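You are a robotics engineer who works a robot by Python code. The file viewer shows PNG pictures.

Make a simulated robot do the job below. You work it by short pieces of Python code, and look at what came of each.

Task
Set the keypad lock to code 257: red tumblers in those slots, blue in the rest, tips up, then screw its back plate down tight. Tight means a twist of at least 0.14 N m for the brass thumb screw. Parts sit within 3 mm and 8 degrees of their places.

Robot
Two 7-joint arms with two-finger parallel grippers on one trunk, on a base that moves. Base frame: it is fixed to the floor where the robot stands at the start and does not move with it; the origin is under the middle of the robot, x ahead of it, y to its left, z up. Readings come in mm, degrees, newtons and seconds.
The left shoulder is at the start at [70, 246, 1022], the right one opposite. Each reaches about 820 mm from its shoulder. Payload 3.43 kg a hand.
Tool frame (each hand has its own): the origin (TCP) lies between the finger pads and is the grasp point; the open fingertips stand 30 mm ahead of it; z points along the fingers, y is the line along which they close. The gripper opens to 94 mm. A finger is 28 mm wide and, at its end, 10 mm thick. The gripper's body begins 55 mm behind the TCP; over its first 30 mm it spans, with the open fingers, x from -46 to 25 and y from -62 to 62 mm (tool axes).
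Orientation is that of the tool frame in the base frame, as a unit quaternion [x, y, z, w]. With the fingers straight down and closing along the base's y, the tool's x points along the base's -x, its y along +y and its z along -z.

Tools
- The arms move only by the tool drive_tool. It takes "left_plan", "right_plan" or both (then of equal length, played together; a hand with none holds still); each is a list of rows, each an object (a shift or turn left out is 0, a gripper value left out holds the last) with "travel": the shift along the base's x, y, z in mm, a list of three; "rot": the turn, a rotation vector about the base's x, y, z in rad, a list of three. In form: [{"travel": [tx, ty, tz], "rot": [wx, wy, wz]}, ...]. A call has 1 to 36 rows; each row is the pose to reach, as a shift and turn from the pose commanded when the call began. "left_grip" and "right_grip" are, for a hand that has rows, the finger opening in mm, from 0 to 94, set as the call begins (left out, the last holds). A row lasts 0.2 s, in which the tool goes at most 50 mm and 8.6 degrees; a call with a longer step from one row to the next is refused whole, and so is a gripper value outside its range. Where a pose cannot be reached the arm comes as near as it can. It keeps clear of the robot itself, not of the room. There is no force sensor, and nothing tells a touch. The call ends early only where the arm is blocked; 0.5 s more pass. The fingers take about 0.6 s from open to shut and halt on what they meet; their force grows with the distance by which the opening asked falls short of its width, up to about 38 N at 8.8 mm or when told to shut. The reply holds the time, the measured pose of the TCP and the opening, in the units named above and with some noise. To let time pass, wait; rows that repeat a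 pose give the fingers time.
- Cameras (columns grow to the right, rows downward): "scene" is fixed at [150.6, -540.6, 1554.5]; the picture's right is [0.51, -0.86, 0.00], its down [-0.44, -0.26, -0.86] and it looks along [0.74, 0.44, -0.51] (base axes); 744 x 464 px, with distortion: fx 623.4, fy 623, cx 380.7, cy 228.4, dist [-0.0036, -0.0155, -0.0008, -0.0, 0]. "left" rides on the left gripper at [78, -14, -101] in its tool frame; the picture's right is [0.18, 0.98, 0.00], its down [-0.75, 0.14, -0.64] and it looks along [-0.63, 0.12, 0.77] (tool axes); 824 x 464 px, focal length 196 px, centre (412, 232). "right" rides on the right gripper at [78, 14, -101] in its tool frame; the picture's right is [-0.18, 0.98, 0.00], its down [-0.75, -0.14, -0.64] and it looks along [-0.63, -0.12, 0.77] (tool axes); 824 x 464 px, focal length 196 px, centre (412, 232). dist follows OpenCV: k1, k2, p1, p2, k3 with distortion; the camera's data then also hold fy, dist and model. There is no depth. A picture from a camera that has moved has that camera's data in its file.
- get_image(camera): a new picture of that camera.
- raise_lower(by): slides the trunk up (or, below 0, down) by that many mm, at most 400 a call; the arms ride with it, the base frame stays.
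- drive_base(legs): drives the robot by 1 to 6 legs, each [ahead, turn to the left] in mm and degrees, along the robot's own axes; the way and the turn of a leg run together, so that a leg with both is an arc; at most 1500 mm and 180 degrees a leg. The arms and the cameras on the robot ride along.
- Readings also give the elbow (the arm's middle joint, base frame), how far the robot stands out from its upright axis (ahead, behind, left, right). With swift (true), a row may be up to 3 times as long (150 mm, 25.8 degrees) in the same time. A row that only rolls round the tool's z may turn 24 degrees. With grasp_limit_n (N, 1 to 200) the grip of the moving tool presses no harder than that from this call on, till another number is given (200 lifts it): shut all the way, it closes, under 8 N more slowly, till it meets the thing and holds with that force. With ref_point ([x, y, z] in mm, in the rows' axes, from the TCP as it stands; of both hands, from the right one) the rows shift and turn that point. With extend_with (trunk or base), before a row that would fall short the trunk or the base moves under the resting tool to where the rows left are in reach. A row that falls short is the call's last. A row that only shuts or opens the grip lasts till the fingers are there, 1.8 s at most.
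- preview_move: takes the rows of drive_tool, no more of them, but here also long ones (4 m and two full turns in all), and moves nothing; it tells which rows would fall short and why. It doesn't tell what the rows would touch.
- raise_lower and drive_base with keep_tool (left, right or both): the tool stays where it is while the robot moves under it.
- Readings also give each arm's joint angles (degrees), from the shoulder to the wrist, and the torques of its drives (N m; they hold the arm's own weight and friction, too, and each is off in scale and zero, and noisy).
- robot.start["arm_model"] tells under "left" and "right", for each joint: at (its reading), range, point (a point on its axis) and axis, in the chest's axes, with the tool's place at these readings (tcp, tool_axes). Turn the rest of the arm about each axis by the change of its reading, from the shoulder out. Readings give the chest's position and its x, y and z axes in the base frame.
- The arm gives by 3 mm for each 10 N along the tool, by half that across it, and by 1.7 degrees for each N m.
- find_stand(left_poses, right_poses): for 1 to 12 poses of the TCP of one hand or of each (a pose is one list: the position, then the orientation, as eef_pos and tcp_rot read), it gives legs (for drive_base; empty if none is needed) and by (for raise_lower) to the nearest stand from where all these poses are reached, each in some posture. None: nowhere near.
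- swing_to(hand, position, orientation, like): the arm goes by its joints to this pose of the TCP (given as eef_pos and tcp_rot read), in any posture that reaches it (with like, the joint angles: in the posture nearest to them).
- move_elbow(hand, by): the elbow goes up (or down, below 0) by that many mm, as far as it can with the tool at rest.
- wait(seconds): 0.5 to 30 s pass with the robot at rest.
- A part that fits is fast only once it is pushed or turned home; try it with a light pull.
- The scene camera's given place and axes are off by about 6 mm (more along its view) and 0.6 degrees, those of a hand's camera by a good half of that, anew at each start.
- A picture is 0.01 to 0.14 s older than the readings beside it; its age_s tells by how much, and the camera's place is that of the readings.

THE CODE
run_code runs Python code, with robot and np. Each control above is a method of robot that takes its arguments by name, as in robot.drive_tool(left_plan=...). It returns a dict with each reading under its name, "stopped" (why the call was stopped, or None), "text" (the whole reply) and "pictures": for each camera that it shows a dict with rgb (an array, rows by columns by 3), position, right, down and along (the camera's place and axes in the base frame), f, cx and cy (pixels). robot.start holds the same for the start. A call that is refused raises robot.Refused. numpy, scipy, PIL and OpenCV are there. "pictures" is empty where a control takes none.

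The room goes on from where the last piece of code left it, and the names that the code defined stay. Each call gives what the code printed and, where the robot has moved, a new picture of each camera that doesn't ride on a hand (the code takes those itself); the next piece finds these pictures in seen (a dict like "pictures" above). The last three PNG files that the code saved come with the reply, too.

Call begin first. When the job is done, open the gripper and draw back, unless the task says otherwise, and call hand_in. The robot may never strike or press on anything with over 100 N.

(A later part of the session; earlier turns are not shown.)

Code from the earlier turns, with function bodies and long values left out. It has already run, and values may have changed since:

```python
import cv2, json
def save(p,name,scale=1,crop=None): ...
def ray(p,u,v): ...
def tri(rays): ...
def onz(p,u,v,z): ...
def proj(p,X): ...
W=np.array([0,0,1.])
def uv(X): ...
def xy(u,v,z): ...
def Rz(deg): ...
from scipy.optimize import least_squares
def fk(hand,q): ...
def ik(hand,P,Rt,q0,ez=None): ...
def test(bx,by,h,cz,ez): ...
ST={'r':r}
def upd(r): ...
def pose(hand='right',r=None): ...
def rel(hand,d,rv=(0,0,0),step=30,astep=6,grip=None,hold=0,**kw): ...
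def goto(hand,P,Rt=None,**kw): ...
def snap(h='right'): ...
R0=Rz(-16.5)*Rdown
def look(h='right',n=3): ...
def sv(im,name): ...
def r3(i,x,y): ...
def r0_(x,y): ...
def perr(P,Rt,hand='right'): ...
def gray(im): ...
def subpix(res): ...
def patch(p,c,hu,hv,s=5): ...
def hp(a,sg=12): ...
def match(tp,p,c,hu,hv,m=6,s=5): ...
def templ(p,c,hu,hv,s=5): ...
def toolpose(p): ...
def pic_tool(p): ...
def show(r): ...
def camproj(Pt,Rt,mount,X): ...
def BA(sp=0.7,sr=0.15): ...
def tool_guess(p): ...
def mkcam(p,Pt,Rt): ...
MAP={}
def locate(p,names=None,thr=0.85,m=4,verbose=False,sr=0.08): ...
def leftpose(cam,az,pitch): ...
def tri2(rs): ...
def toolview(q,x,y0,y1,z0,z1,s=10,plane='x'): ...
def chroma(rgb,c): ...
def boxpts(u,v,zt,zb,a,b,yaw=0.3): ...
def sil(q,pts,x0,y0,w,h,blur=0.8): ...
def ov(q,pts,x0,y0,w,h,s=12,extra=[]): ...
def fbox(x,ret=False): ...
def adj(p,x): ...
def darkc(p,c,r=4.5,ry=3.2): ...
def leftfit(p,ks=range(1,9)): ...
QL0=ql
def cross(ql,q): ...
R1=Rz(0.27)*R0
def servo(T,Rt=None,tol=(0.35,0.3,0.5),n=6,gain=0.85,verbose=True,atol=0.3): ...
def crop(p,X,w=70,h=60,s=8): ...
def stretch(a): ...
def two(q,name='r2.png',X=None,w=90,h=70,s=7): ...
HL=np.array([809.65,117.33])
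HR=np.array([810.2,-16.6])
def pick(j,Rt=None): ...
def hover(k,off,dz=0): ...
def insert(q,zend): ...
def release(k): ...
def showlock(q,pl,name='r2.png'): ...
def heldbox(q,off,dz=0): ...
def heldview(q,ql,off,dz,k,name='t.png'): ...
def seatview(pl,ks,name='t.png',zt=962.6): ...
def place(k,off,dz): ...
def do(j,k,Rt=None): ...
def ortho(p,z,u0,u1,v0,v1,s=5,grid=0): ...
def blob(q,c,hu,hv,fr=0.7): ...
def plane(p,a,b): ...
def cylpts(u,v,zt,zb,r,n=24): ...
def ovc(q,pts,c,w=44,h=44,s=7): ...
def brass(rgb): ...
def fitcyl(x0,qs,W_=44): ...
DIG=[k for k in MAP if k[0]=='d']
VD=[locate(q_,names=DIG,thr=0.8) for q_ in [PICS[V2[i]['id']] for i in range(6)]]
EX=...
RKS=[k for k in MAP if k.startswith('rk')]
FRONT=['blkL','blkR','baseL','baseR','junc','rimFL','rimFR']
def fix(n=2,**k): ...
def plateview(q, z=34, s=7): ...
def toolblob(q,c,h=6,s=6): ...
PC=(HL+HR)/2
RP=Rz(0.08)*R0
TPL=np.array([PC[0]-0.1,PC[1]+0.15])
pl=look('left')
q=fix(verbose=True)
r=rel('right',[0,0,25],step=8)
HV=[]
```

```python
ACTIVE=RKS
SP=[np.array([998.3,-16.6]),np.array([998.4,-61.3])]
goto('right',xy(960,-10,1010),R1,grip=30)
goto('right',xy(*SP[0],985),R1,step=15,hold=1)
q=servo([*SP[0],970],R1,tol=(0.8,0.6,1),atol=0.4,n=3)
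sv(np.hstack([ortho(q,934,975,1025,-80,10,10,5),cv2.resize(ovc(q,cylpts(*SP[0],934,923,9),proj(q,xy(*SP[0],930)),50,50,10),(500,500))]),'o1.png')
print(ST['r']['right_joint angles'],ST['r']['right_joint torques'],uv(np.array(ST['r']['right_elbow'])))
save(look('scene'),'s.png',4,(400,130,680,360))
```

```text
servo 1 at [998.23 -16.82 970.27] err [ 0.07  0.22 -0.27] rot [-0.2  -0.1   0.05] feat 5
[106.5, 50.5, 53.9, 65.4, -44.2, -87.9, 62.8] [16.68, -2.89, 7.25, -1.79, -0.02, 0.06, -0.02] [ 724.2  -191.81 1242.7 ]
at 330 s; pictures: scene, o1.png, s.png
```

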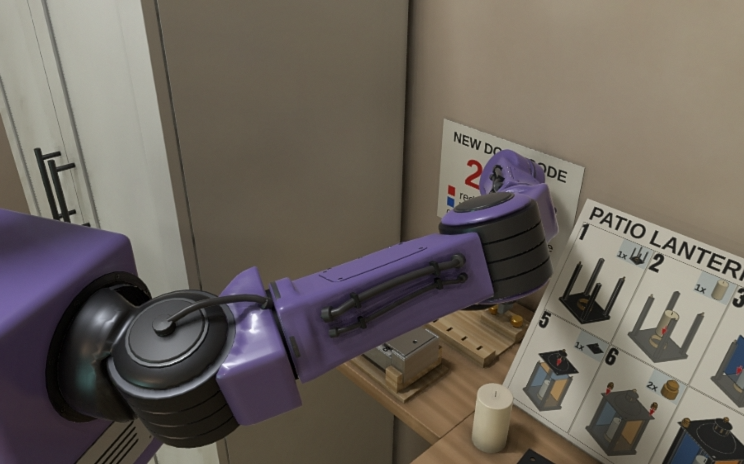

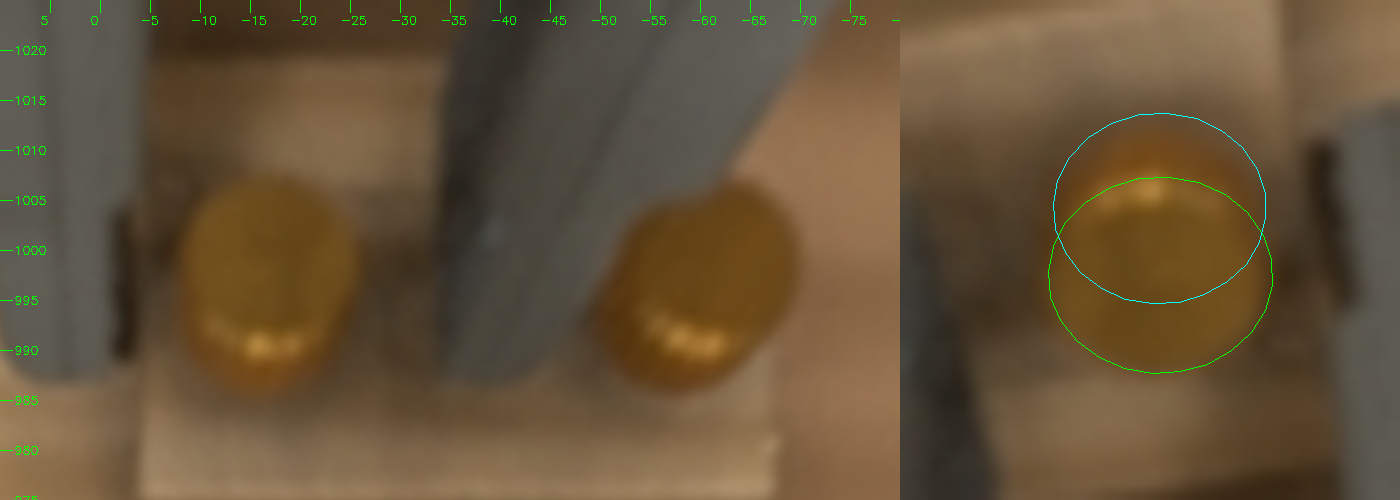

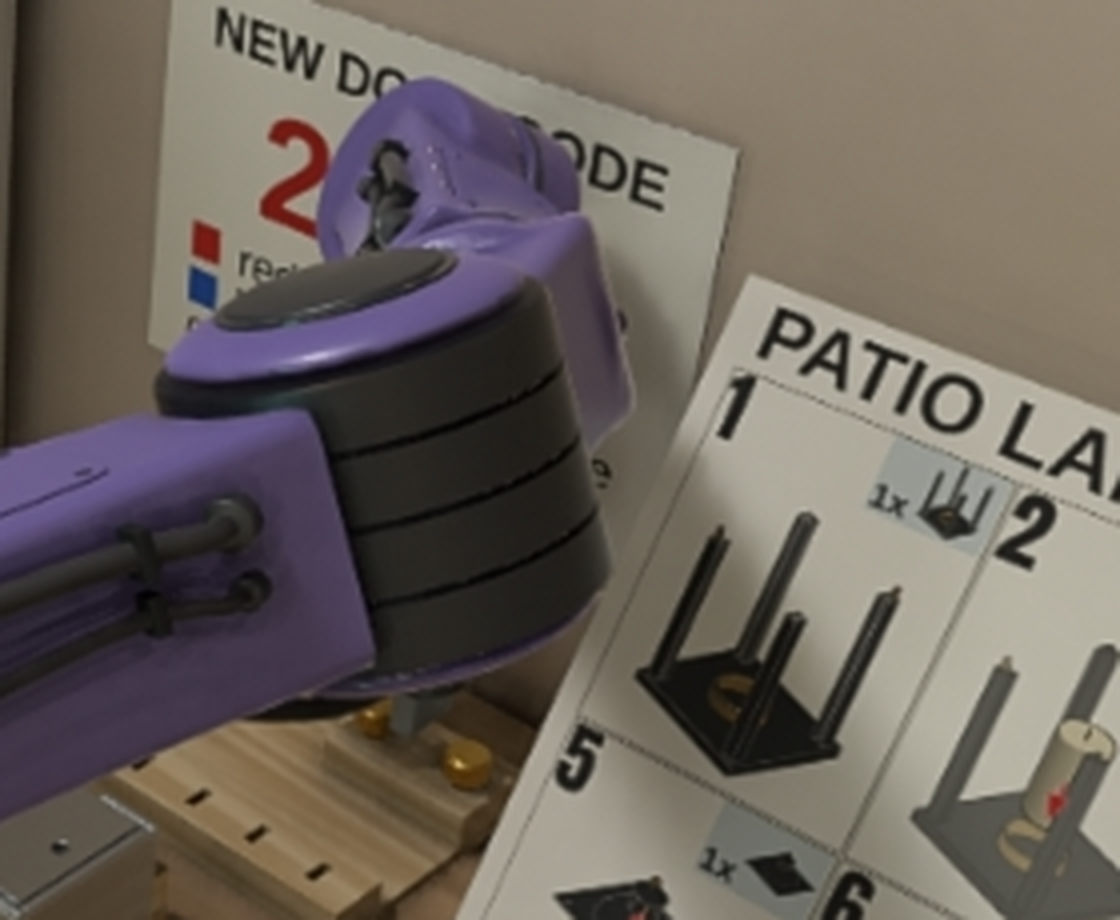

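```python
q=servo([998.4,-16.7,954.8],R1,tol=(0.35,0.4,0.6),atol=0.35,n=7)
r=rel('right',[0,0,0],grip=0,hold=4,grasp_limit_n=25);print(r['right_grip_width'])
qs1=fix(n=3,verbose=True)
r=rel('right',[0,0,18],step=4);r=rel('right',[0,0,40],step=12);print(r['right_grip_width'])
goto('right',xy(900,10,1025),R1)
goto('right',xy(760,60,1028),R1,hold=2)
ACTIVE=FRONT+RKS
qa=fix(n=3,verbose=True);la=look('left',6)
goto('right',xy(760,60,1028),Rz(60)*R1,hold=2)
qb=fix(n=3,verbose=True);lb=look('left',6)
sv(np.hstack([crop(la,qa['P']-36*W,70,70,9),crop(lb,qb['P']-36*W,70,70,9)]),'l.png')
sv(np.hstack([crop(qs1,qs1['P']-26*W,70,70,9),crop(qa,qa['P']-26*W,70,70,9)]),'r.png')
```

```text
servo 1 at [998.09 -16.76 954.96] err [ 0.31  0.06 -0.16] rot [-0.13 -0.08 -0.02] feat 5
16.7
fix 5 rms 0.27 [997.95 -16.86 954.54] [-0.06 -0.11  0.28] dev [ 0.15 -2.06  0.13]
16.7
fix 3 rms 0.09 [ 760.32   59.96 1027.14] [0.34 0.13 0.44] dev [-0.02 -0.57 -0.17]
fix 5 rms 0.06 [ 758.6    59.44 1029.03] [ 0.41  0.13 59.75] dev [-0.06  0.09 -0.16]
at 341 s; pictures: scene, l.png, r.png
```

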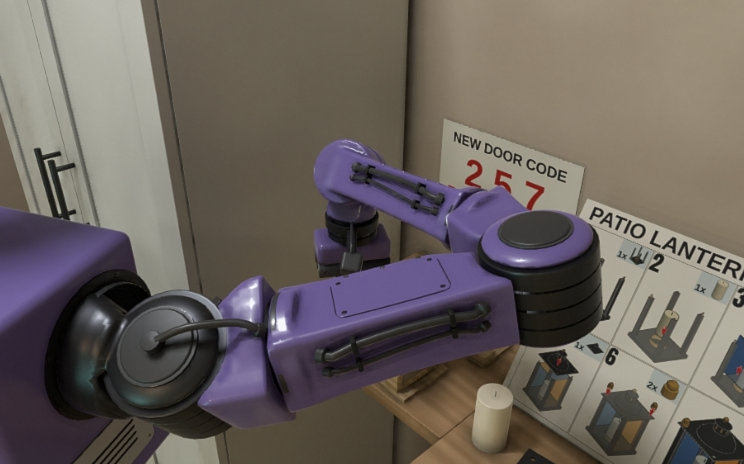

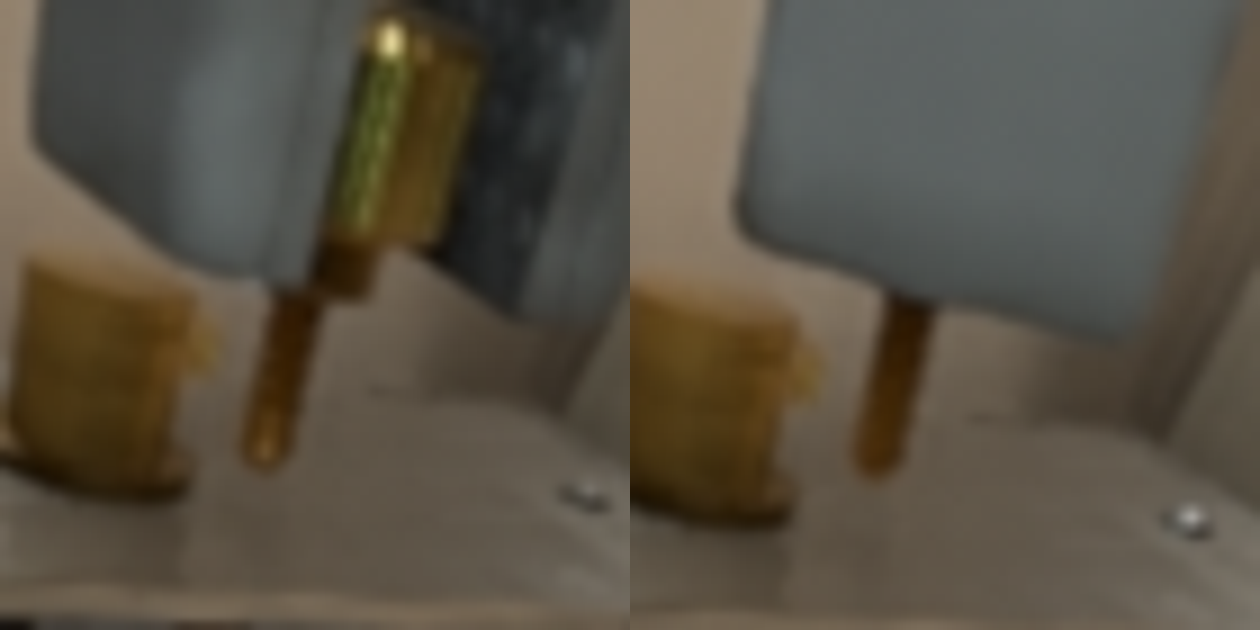

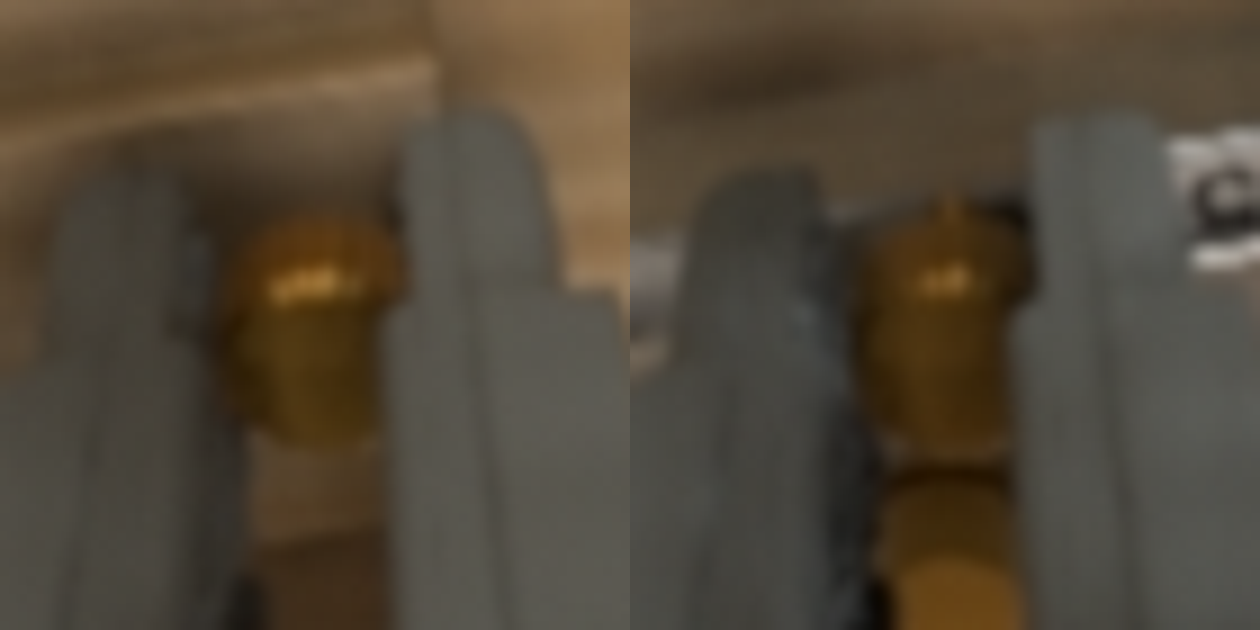

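```python
REFL=QL0
def leftreg(p):
    # register to the fitted left picture by still patches of the scene
    pts=[(765,119,938),(766,-18,938),(762,141,906),(756,-113,902),(756,218,902),(778,131,965),(876,-122,905),(915,171,918)]
    g0=gray(REFL['rgb']);g=gray(p['rgb']);X=[];px=[]
    for c in pts:
        a=proj(REFL,xy(*c));x,y=int(a[0]),int(a[1])
        if y<14 or x<14:continue
        tp=g0[y-8:y+9,x-8:x+9];res=cv2.matchTemplate(g[y-13:y+14,x-13:x+14],tp,cv2.TM_CCOEFF_NORMED);dx,dy,sc=subpix(res)
        if sc>0.85:X.append(xy(*c));px.append(a+[dx-5,dy-5])
    X=np.array(X);px=np.array(px);b=dict(REFL);b['rgb']=p['rgb']
    s=least_squares(lambda x:np.r_[((proj(adj(b,x),X)-px)/0.1).ravel(),x[:3]/1.0,np.degrees(x[3:])/0.15],np.zeros(6),x_scale='jac',loss='soft_l1',f_scale=2)
    print('leftreg',len(X),uv(s.x[:3]),np.degrees(s.x[3:]));return adj(b,s.x)
la_=leftreg(la);lb_=leftreg(lb)
def tipof(q,ql):
    c=proj(ql,q['P']+q['Rt'].apply([0,0,41]));return c
a=toolview(cross(lb_,qb),0,-25,25,10,55,12,plane='y')
b=toolview(cross(la_,qa),0,-25,25,10,55,12,plane='x')
sv(stretch(np.hstack([a,b])),'t.png')
```

```text
leftreg 6 [-0.93  0.98 -1.54] [-0.5  -0.63 -0.09]
leftreg 6 [-1.16  0.86 -1.72] [-0.55 -0.66 -0.02]
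at 341 s; pictures: t.png
```

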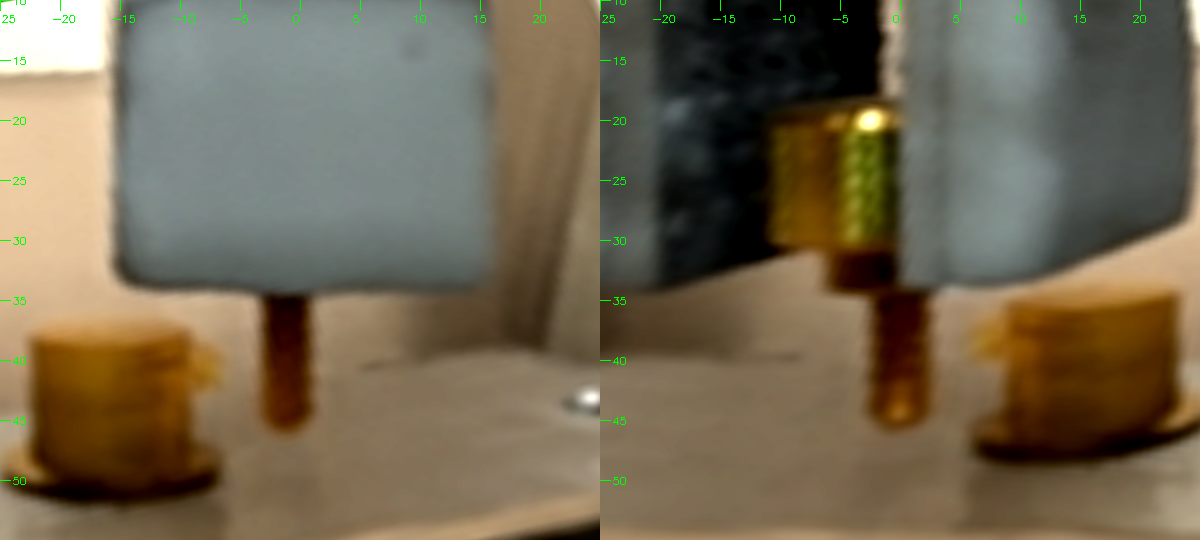

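```python
def station(tag,qr,spec):
    ks=[]
    for k,(c,hu,hv) in spec.items():
        MAP[k+tag]=(np.array(c,float),templ(qr,c,hu,hv),hu,hv);ks.append(k+tag)
    return ks
SPEC={k:EX[k] for k in FRONT}
STL=station('_l',VD[1],{**SPEC,'shelfFL':((757,217,902),12,12)})
STR=station('_r',VD[2],SPEC)
ACTIVE=STL+RKS
HLs=np.array([809.7,117.55]);offx=-0.7
goto('right',xy(790,100,1030),R1)
goto('right',xy(HLs[0]+offx,HLs[1],1022),R1,hold=1)
q=servo([HLs[0]+offx,HLs[1],1014],R1,tol=(0.3,0.3,0.6),atol=0.3,n=8);print(q['used'],q['rms'])
pl=look('left',5);ql=leftreg(pl)
def shank(q,offx,z0=33.8,z1=45.8,r=2.1):
    t=np.linspace(0,2*np.pi,16,endpoint=False)
    return np.array([q['P']+q['Rt'].apply([offx+r*np.cos(a),r*np.sin(a),z]) for z in (z1,z0) for a in t])
def aimview(q,ql,H,offx,name='t.png'):
    out=[]
    for p in (q,ql):
        c=proj(p,xy(*H,970));hole=cylpts(*H,966,966,3.7)
        a=ovc(p,shank(q,offx),c,40,40,15);x0,y0=int(c[0]-20),int(c[1]-20)
        cv2.polylines(a,[((proj(p,hole[:24])-[x0,y0])*15).round().astype(np.int32)],True,(255,0,0),1);out.append(a)
    sv(np.hstack(out),name)
aimview(q,ql,HLs,offx)
```

```text
servo 8 at [ 809.39  117.55 1013.75] err [-0.39 -0.    0.25] rot [-0.21 -0.02  0.06] feat 11
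['blkL_l', 'blkR_l', 'baseL_l', 'baseR_l', 'junc_l', 'rimFL_l', 'rimFR_l', 'shelfFL_l', 'rk5', 'rk6', 'rk7'] 0.16760938074517726
leftreg 6 [0.35 0.32 0.44] [-0.19  0.09  0.06]
at 348 s; pictures: scene, t.png
```

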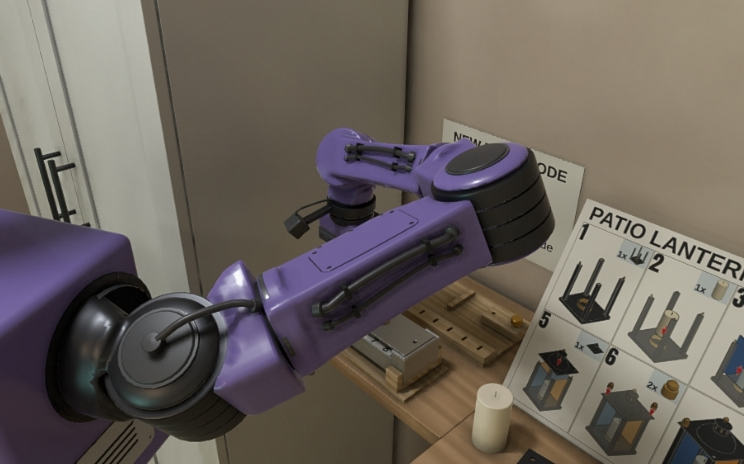

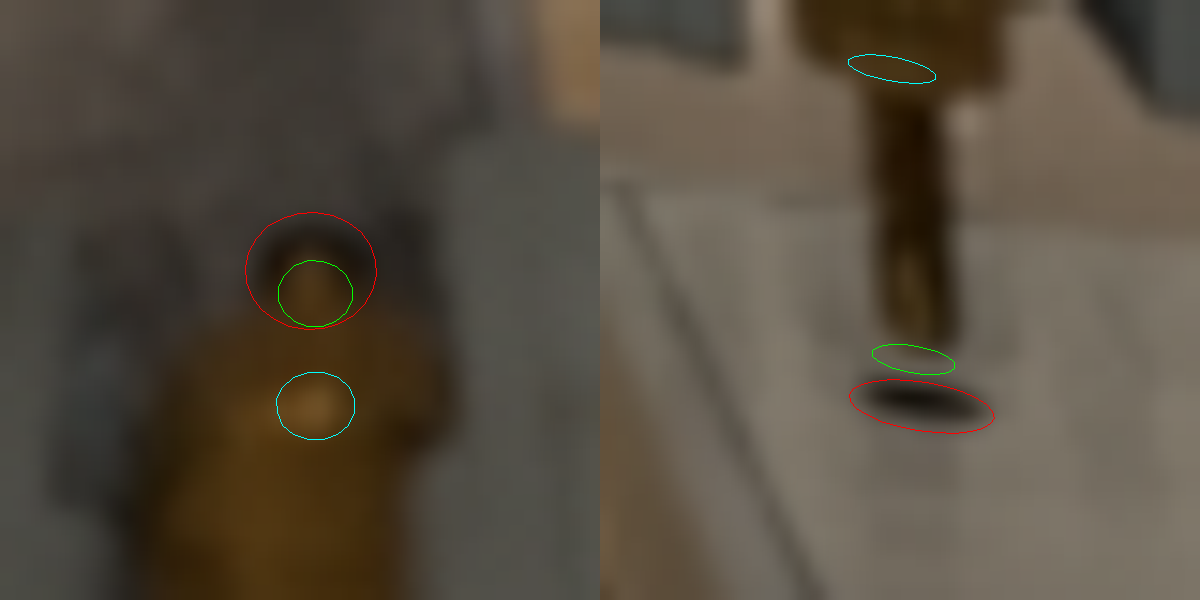

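```python
for i in range(5):
    z0=uv(q['P'])[2]
    r=rel('right',[0,0,-2],step=2,hold=1);q=fix();t=uv(q['P']);print(t,round(t[2]-z0,2),r['right_joint torques'],r['right_grip_width'])
    if t[2]-z0>-0.7:break
pl=look('left',5);ql=leftreg(pl);aimview(q,ql,HLs,offx)
```

```text
[ 808.84  117.78 1011.83] -1.93 [14.21, -2.69, 8.53, -1.58, -0.01, 0.09, -0.01] 16.7
[ 809.06  117.68 1009.28] -2.55 [14.82, -2.91, 8.54, -2.22, 0.16, -0.06, -0.04] 16.7
[ 809.3   117.7  1008.37] -0.91 [14.35, -2.68, 8.32, -1.73, -0.05, 0.1, -0.02] 16.7
[ 809.56  117.55 1005.9 ] -2.47 [15.08, -2.2, 8.41, -1.13, -0.01, 0.06, -0.02] 16.7
[ 809.75  117.35 1004.22] -1.67 [15.48, -2.9, 8.84, -1.6, -0.13, 0.12, -0.01] 16.7
leftreg 6 [0.71 0.59 0.69] [-0.19  0.23 -0.01]
at 352 s; pictures: scene, t.png
```

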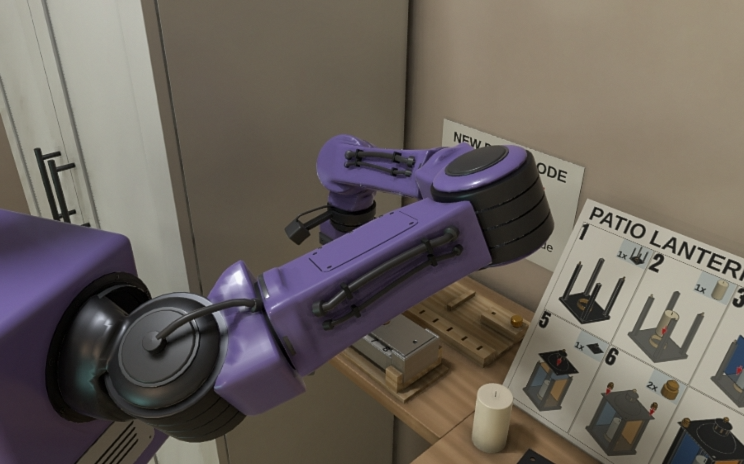

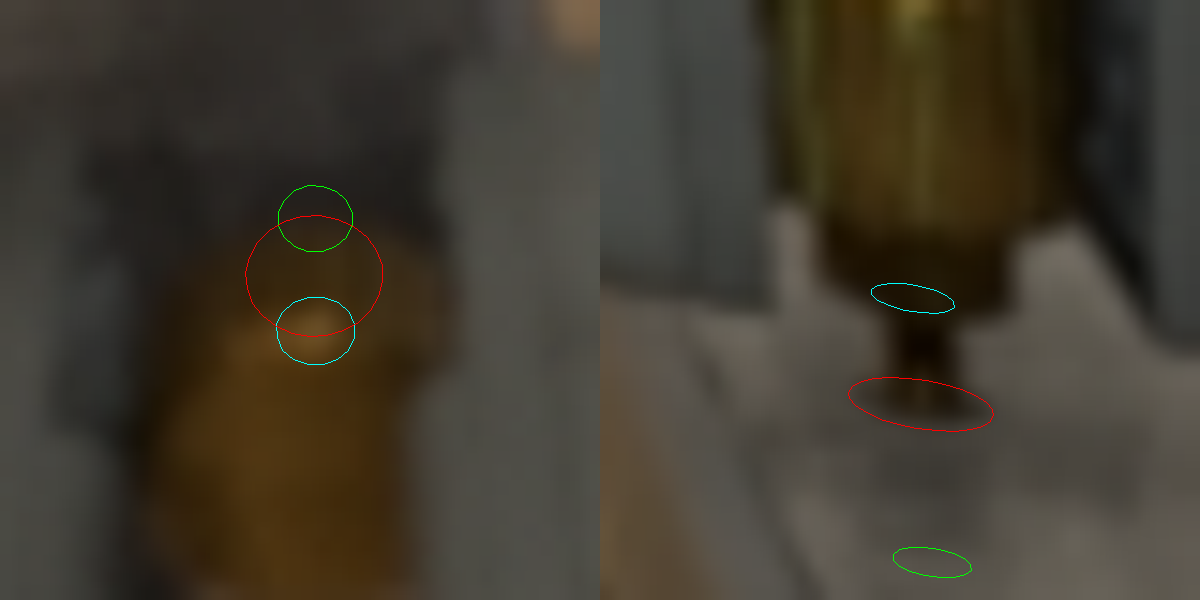

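```python
for i in range(4):
    z0=uv(q['P'])[2]
    r=rel('right',[0,0,-1.5],step=2,hold=1);q=fix();t=uv(q['P']);print(t,round(t[2]-z0,2),r['right_joint torques'],r['right_grip_width'])
    if t[2]-z0>-0.4:break
pl=look('left',5);ql=leftreg(pl);aimview(q,ql,HLs,offx)
```

```text
[ 809.48  117.17 1003.59] -0.63 [13.52, -2.58, 7.59, -1.62, 0.06, 0.07, -0.07] 16.7
[ 809.5   117.22 1003.54] -0.05 [11.56, -3.04, 6.54, -1.22, -0.01, 0.25, -0.05] 16.7
leftreg 6 [-1.05  0.31 -0.51] [-0.35 -0.37  0.01]
at 353 s; pictures: scene, t.png
```

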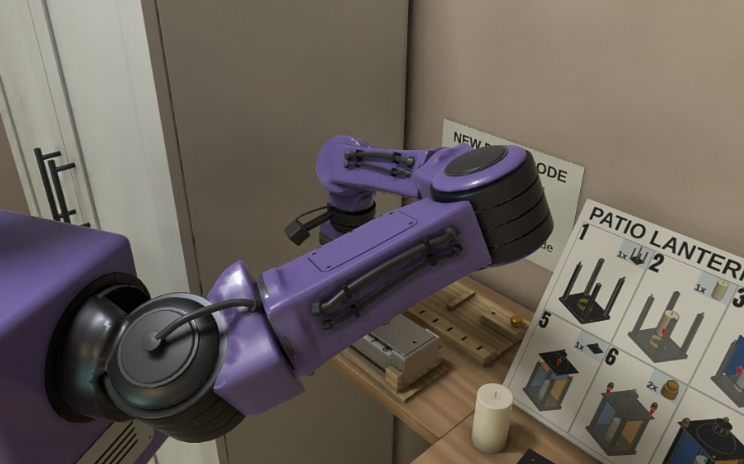

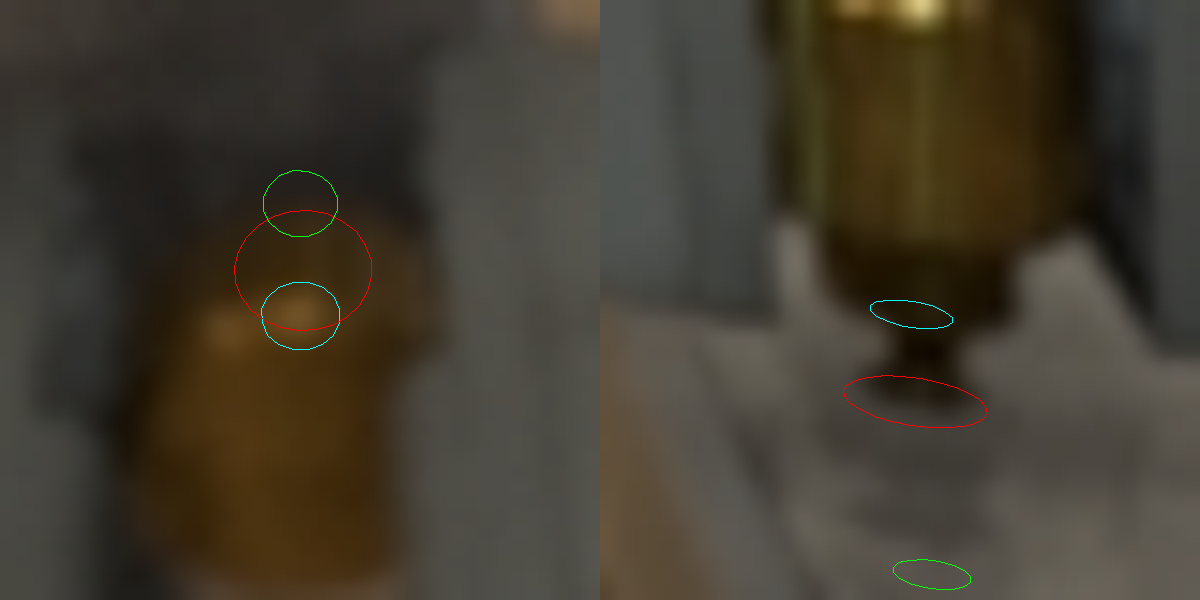

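```python
YAW=[0.0]
def tq(n=4):
    return np.mean([upd(robot.wait(seconds=0.5))['right_joint torques'] for i in range(n)],0)
def turn(deg,dz=0,ref=None,hold=0,astep=8,**k):
    # deg>0: clockwise seen from above
    if ref is not None:k['ref_point']=list(map(float,ref))
    r=rel('right',[0,0,dz],[0,0,-np.radians(deg)],astep=astep,hold=hold,**k);YAW[0]-=deg
    return r
def rep(r): print('yaw',round(YAW[0]),uv(np.array(r['right_eef_pos'])),'j7',r['right_joint angles'][6],r['right_joint torques'],r['right_grip_width'])
print(tq(2))
for i in range(2): rep(turn(28,hold=1))
print([l for l in ST['r']['text'].split('\n') if 'allow' in l])
def gapview(name='t.png',H=None,extra=None):
    pl=look('left',4);ql=leftreg(pl);return crop(ql,xy(*H,974),50,50,10)
GV=[crop(ql,xy(*HLs,974),50,50,10),gapview(H=HLs)];sv(np.hstack(GV),'t.png')
```

```text
[11.91 -2.7   6.54 -0.58  0.1   0.16  0.  ]
yaw -28 [ 809.08  117.74 1003.5 ] j7 127.6 [13.19, -3.23, 6.57, -1.17, -0.05, 0.16, 0.05] 16.7
yaw -56 [ 809.81  117.75 1003.3 ] j7 152.8 [13.43, -3.19, 6.33, -1.58, 0.1, 0.25, 0.03] 16.7
["right joints allow a turn about the tool's z of: [90.0, -360.0]"]
leftreg 6 [-1.08  0.23 -0.44] [-0.33 -0.37  0.01]
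at 356 s; pictures: scene, t.png
```

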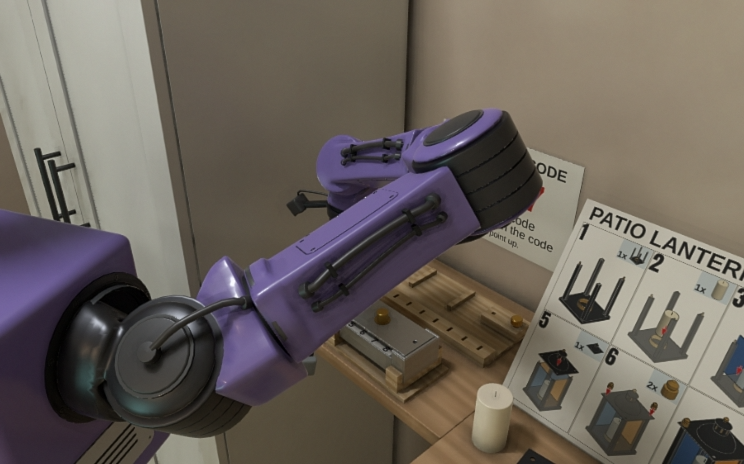

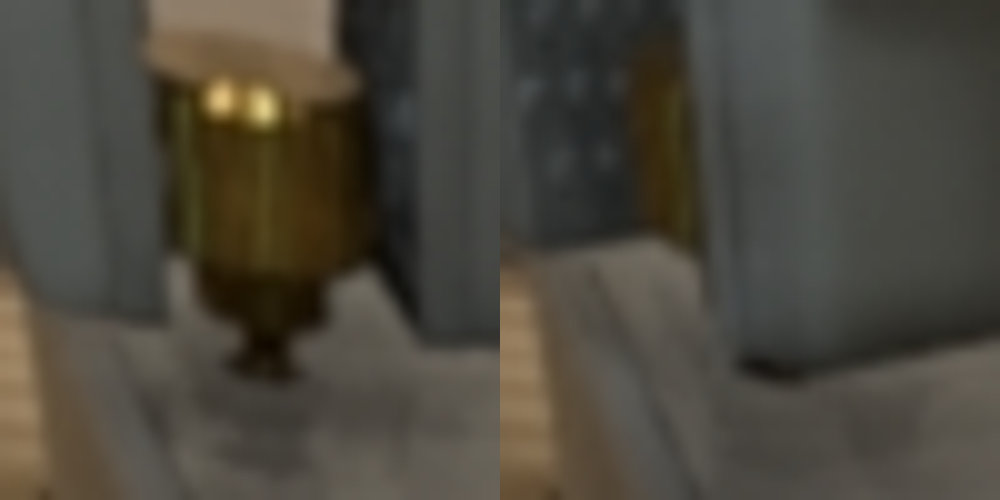

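```python
rel('right',[0,0,2.3],hold=1);r=rel('right',[0,0,0],grip=28,hold=2);rep(r)
r=turn(-56,hold=1);rep(r)
q=fix(verbose=True);GV.append(gapview(H=HLs))
for i in range(3):
    r=turn(-60,hold=1);rep(r);print(uv(np.array(r['right_elbow'])),r['right_joint angles'])
    if r['right_elbow'][2]<1200:break
print([l for l in ST['r']['text'].split('\n') if 'allow' in l])
GV.append(gapview(H=HLs));sv(np.hstack([GV[0],GV[2],GV[3]]),'t.png')
p=look();save(p,'r.png',1.5)
```

```text
yaw -56 [ 810.03  117.71 1003.2 ] j7 152.9 [14.54, -2.42, 7.93, -2.16, 0.07, 0.0, 0.03] 27.5
yaw 0 [ 809.76  117.21 1003.2 ] j7 101.8 [14.18, -2.1, 8.57, -1.7, -0.02, 0.06, -0.03] 27.5
fix 11 rms 0.20 [ 809.59  117.31 1003.37] [0.3  0.19 0.02] dev [ 0.19 -0.63  0.43]
leftreg 7 [0.33 0.16 0.78] [-0.14  0.13  0.06]
yaw 60 [ 808.8   117.97 1004.4 ] j7 45.9 [14.59, -1.76, 8.99, -0.98, 0.11, -0.08, -0.04] 27.5
[ 716.93 -197.2  1266.3 ] [112.1, 51.7, 62.2, 106.4, -52.3, -91.6, 45.9]
yaw 120 [ 809.11  117.64 1003.8 ] j7 -11.6 [14.27, -0.92, 9.01, -0.26, 0.04, -0.07, -0.04] 27.5
[ 718.52 -199.75 1244.2 ] [105.3, 53.3, 70.4, 106.2, -53.6, -96.9, -11.6]
yaw 180 [ 808.51  117.88 1004.4 ] j7 -68.0 [14.25, -0.83, 8.87, 0.2, -0.08, 0.06, 0.0] 27.5
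[ 720.26 -203.52 1219.1 ] [96.3, 54.9, 81.4, 106.5, -55.0, -103.6, -68.0]
["right joints allow a turn about the tool's z of: [320.0, -110.0]"]
leftreg 6 [0.28 0.44 0.36] [-0.22  0.05  0.05]
at 366 s; pictures: scene, t.png, r.png
```

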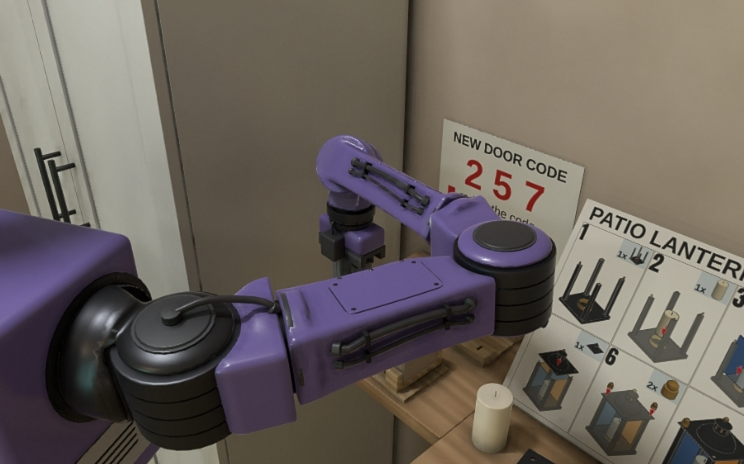

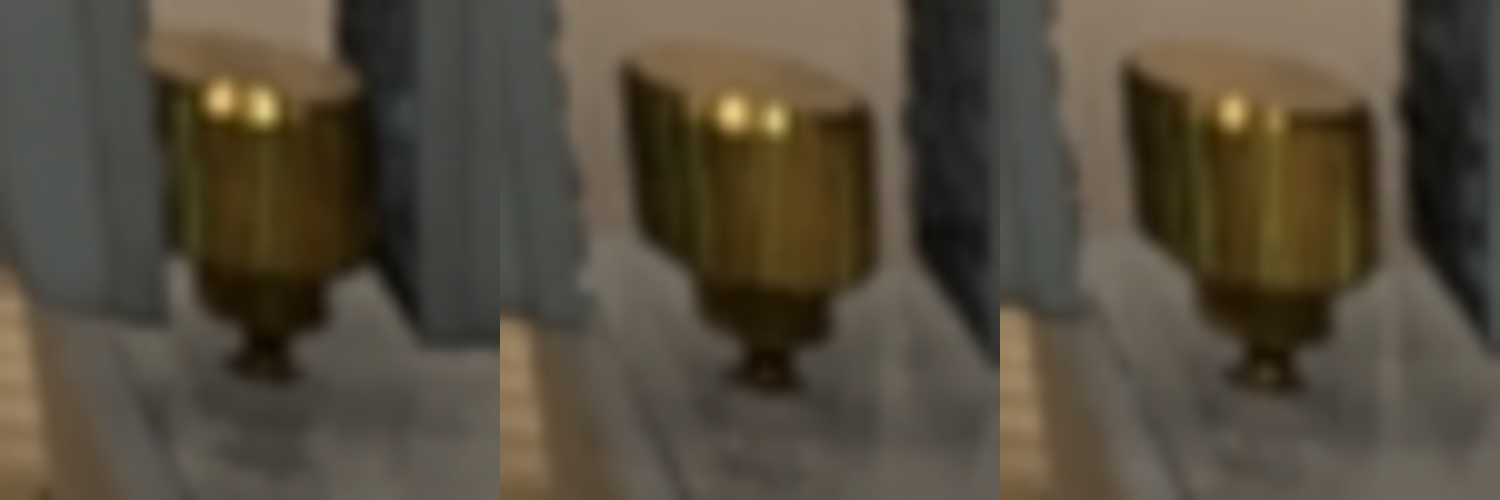

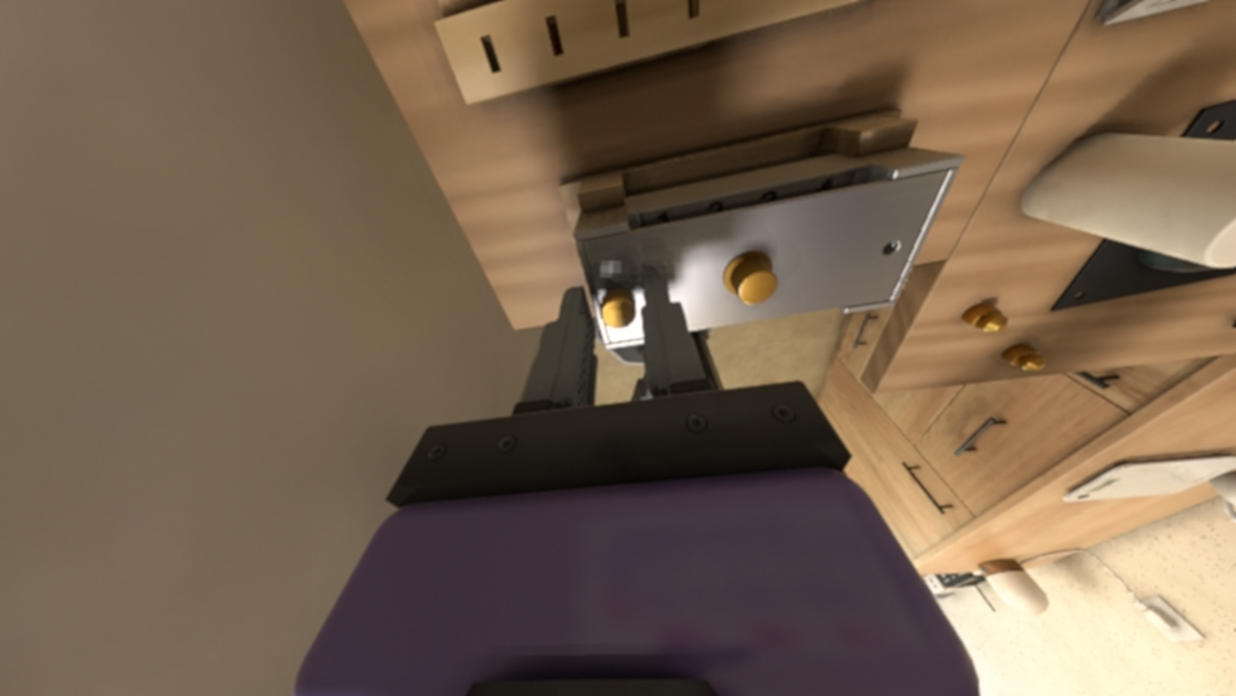

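```python
rel('right',xy(0.4,0,-0.8),hold=1)
r=rel('right',[0,0,0],grip=0,hold=4,grasp_limit_n=18);rep(r)
r=rel('right',[0,0,-1.2],hold=1);rep(r)
for i in range(4):
    r=turn(45,dz=-0.1,hold=1);rep(r)
    if abs(r['right_joint torques'][6])>0.2:break
q=fix(verbose=True)
GV.append(gapview(H=HLs));sv(np.hstack([GV[0],GV[3],GV[4]]),'t.png')
```

```text
yaw 180 [ 809.09  117.01 1003.6 ] j7 -68.2 [14.58, -0.58, 9.07, 0.27, -0.04, -0.07, 0.03] 16.6
yaw 180 [ 809.09  117.01 1003.6 ] j7 -68.2 [13.37, -1.14, 8.3, 0.08, 0.04, -0.08, 0.01] 16.6
yaw 135 [ 809.06  117.11 1003.5 ] j7 -25.9 [13.49, -1.46, 7.25, 0.91, 0.36, 0.04, 0.06] 16.6
yaw 90 [ 809.12  117.23 1003.3 ] j7 17.5 [13.97, -2.04, 8.1, -0.52, 0.04, 0.09, 0.04] 16.6
yaw 45 [ 809.25  117.16 1003.2 ] j7 60.1 [12.5, -3.2, 6.94, 0.55, 0.43, 0.36, 0.06] 16.6
yaw 0 [ 809.4  117.  1003.1] j7 102.0 [13.47, -2.88, 7.56, -0.23, 0.44, 0.37, 0.04] 16.6
fix 11 rms 0.19 [ 810.55  117.29 1002.8 ] [-0.06  0.09  0.46] dev [ 1.2  -0.22 -0.15]
leftreg 6 [0.81 0.49 1.32] [-0.14  0.38 -0.04]
at 376 s; pictures: scene, t.png
```

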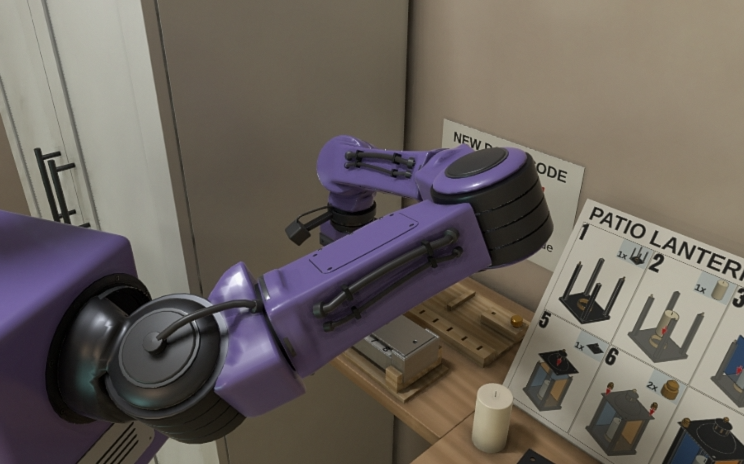

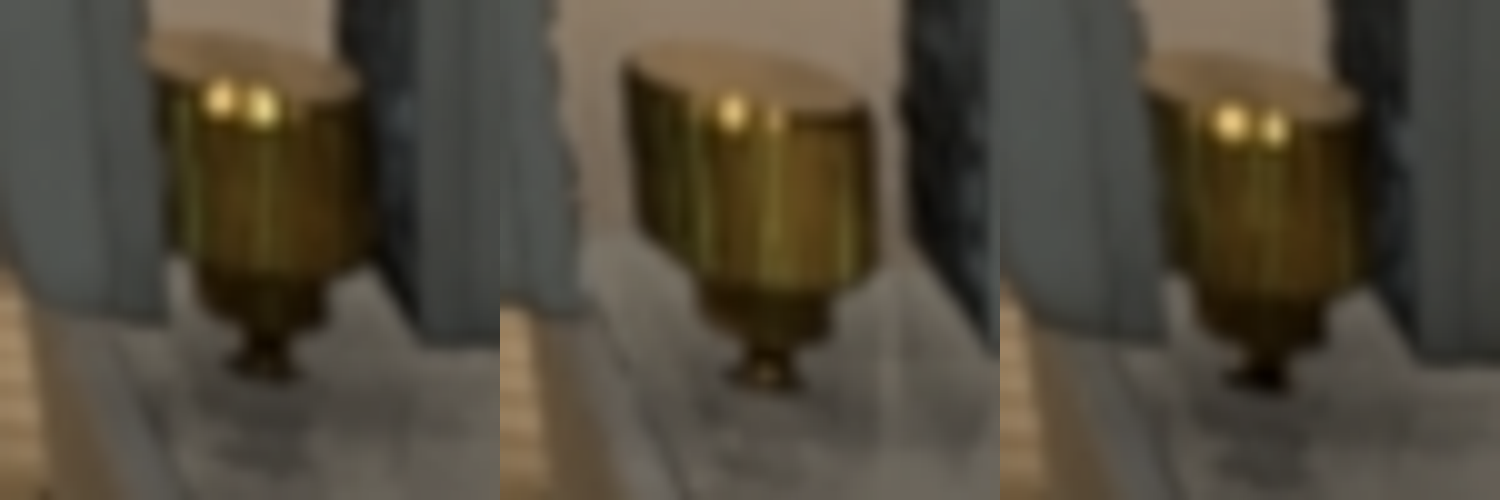

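```python
def stroke(H,zgrip,limit=18,chunks=4,stop=0.13,back=180):
    rel('right',[0,0,1.0],hold=1);r=rel('right',[0,0,0],grip=28,hold=2)
    q=fix();t=uv(q['P']);e=np.r_[H,zgrip]-t
    assert np.abs(e).max()<3
    if np.abs(e).max()>0.5: rel('right',xy(*(0.7*e)),hold=1)
    r=turn(-back,hold=1)
    r=rel('right',[0,0,0],grip=0,hold=4,grasp_limit_n=limit)
    assert 15.5<r['right_grip_width']<18
    r=rel('right',[0,0,-1.0],hold=1);T=[]
    for i in range(chunks):
        r=turn(back/chunks,dz=-back/360/chunks,hold=1);T.append(r['right_joint torques'][6])
        if abs(T[-1])>stop:break
    print('free at',t,'torques',T,end=' ');rep(r)
    return abs(T[-1])>stop
zg=1002.8
for s_ in range(4):
    hit=stroke(HLs+[0.2,-0.2],zg);zg-=0.5
    if hit:break
    GV.append(gapview(H=HLs))
sv(np.hstack(GV[-3:]),'t.png')
```

```text
free at [ 809.92  117.95 1002.64] torques [0.04, 0.05, 0.01, 0.03] yaw 0 [ 808.2   117.17 1001.7 ] j7 102.8 [12.53, -2.45, 6.09, -0.03, 0.37, -0.07, 0.03] 16.7
leftreg 6 [0.03 0.15 0.52] [-0.13  0.    0.08]
free at [ 809.68  116.34 1001.87] torques [0.04, 0.05, 0.03, 0.03] yaw 0 [ 809.67  117.5  1001.3 ] j7 102.3 [14.07, -1.91, 8.46, -1.6, -0.03, -0.16, 0.03] 16.8
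leftreg 6 [0.86 0.76 0.74] [-0.21  0.21 -0.06]
free at [ 810.37  117.16 1002.23] torques [0.04, 0.04, 0.07, 0.03] yaw 0 [ 809.67  117.5  1001.2 ] j7 102.8 [13.71, -2.8, 7.66, -0.53, 0.23, 0.25, 0.03] 16.4
leftreg 6 [ 0.18 -0.2   0.87] [-0.09  0.15  0.06]
free at [ 810.39  117.1  1000.96] torques [0.06, 0.01, 0.06, 0.03] yaw 0 [ 810.38  116.87 1000.6 ] j7 102.7 [13.31, -3.09, 7.69, 0.13, 0.4, 0.58, 0.03] 16.6
leftreg 6 [-0.27  0.6  -0.87] [-0.42 -0.31 -0.09]
at 441 s; pictures: scene, t.png
```

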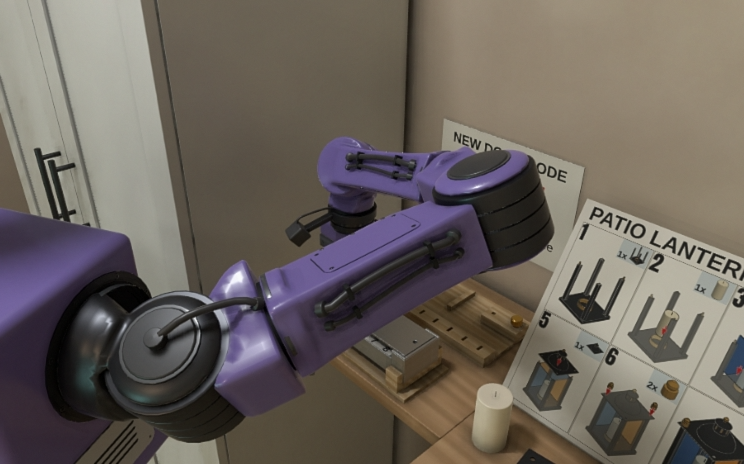

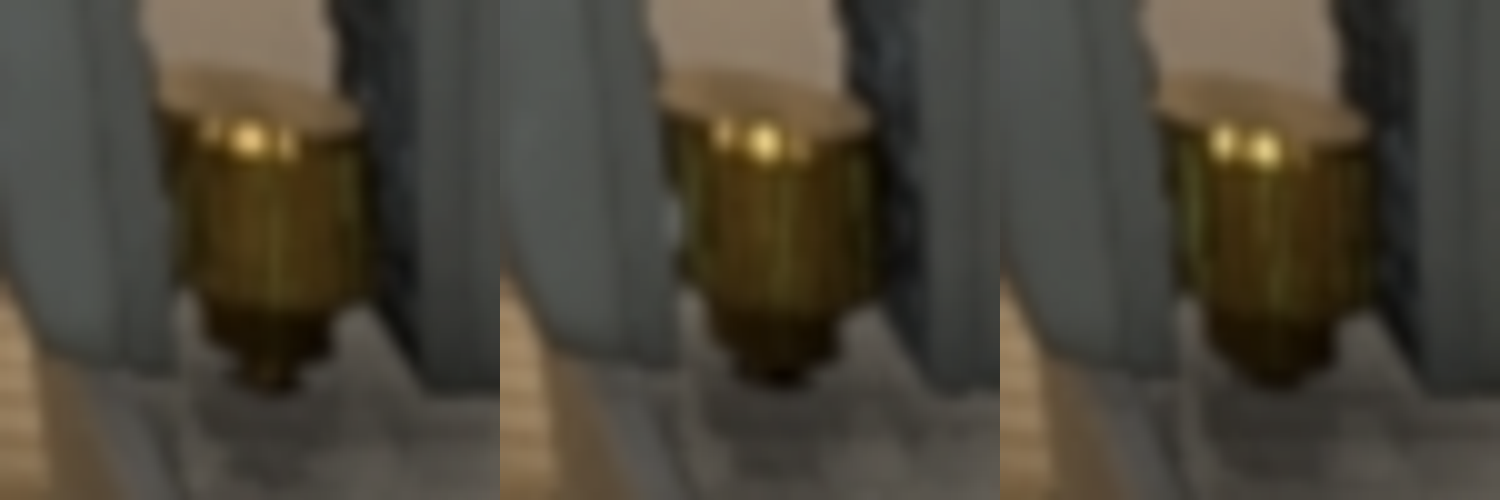

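```python
zg=1001.0
for s_ in range(5):
    hit=stroke(HLs+[0.2,-0.2],max(zg,1000.0),chunks=9,stop=0.12);zg-=0.35
    if hit:break
    GV.append(gapview(H=HLs))
print(tq(3))
GV.append(gapview(H=HLs))
sv(np.hstack(GV[-3:]),'t.png')
```

```text
free at [ 809.9   117.99 1000.51] torques [0.02, 0.06, 0.04, 0.06, 0.04, 0.04, 0.01, 0.05, 0.07] yaw 0 [809.17 116.72 999.5 ] j7 103.0 [13.47, -2.32, 6.84, -0.31, 0.45, 0.0, 0.07] 16.8
leftreg 6 [-0.05  0.05  0.31] [-0.19 -0.03  0.17]
free at [ 809.87  116.71 1000.16] torques [0.05, 0.03, 0.06, 0.04, 0.05, 0.05, 0.04, 0.02, 0.04] yaw 0 [809.42 117.63 999.9 ] j7 102.9 [14.45, -3.48, 8.61, -0.1, 0.58, 0.47, 0.04] 16.7
leftreg 6 [0.99 0.47 0.42] [-0.22  0.2  -0.04]
free at [810.2  117.74 999.6 ] torques [0.03, 0.02, 0.03, 0.07, 0.07, -0.01, 0.03, 0.04, -0.01] yaw 0 [809.25 117.16 999.3 ] j7 103.1 [12.91, -3.08, 7.11, 0.75, 0.6, 0.14, -0.01] 16.0
leftreg 6 [0.6  0.75 0.16] [-0.27  0.08  0.  ]
free at [809.34 117.08 999.41] torques [-0.03, 0.01, 0.05, 0.05, 0.03, 0.06, 0.07, 0.05, 0.05] yaw 0 [810.01 117.08 999.4 ] j7 103.1 [13.49, -1.75, 8.44, -1.3, -0.12, 0.17, 0.05] 16.3
leftreg 6 [-0.02  0.55  0.39] [-0.3   0.02 -0.06]
free at [810.1  117.31 997.79] torques [0.03, 0.03, 0.04, 0.09, 0.09, 0.09, 0.1, 0.09, 0.13] yaw 0 [809.11 117.64 999.4 ] j7 103.2 [12.95, -2.45, 6.8, -0.73, 0.2, 0.1, 0.13] 16.2
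[12.38 -2.19  6.89 -0.66  0.08  0.1   0.05]
leftreg 6 [-0.73  0.59 -0.28] [-0.34 -0.27 -0.03]
at 541 s; pictures: scene, t.png
```

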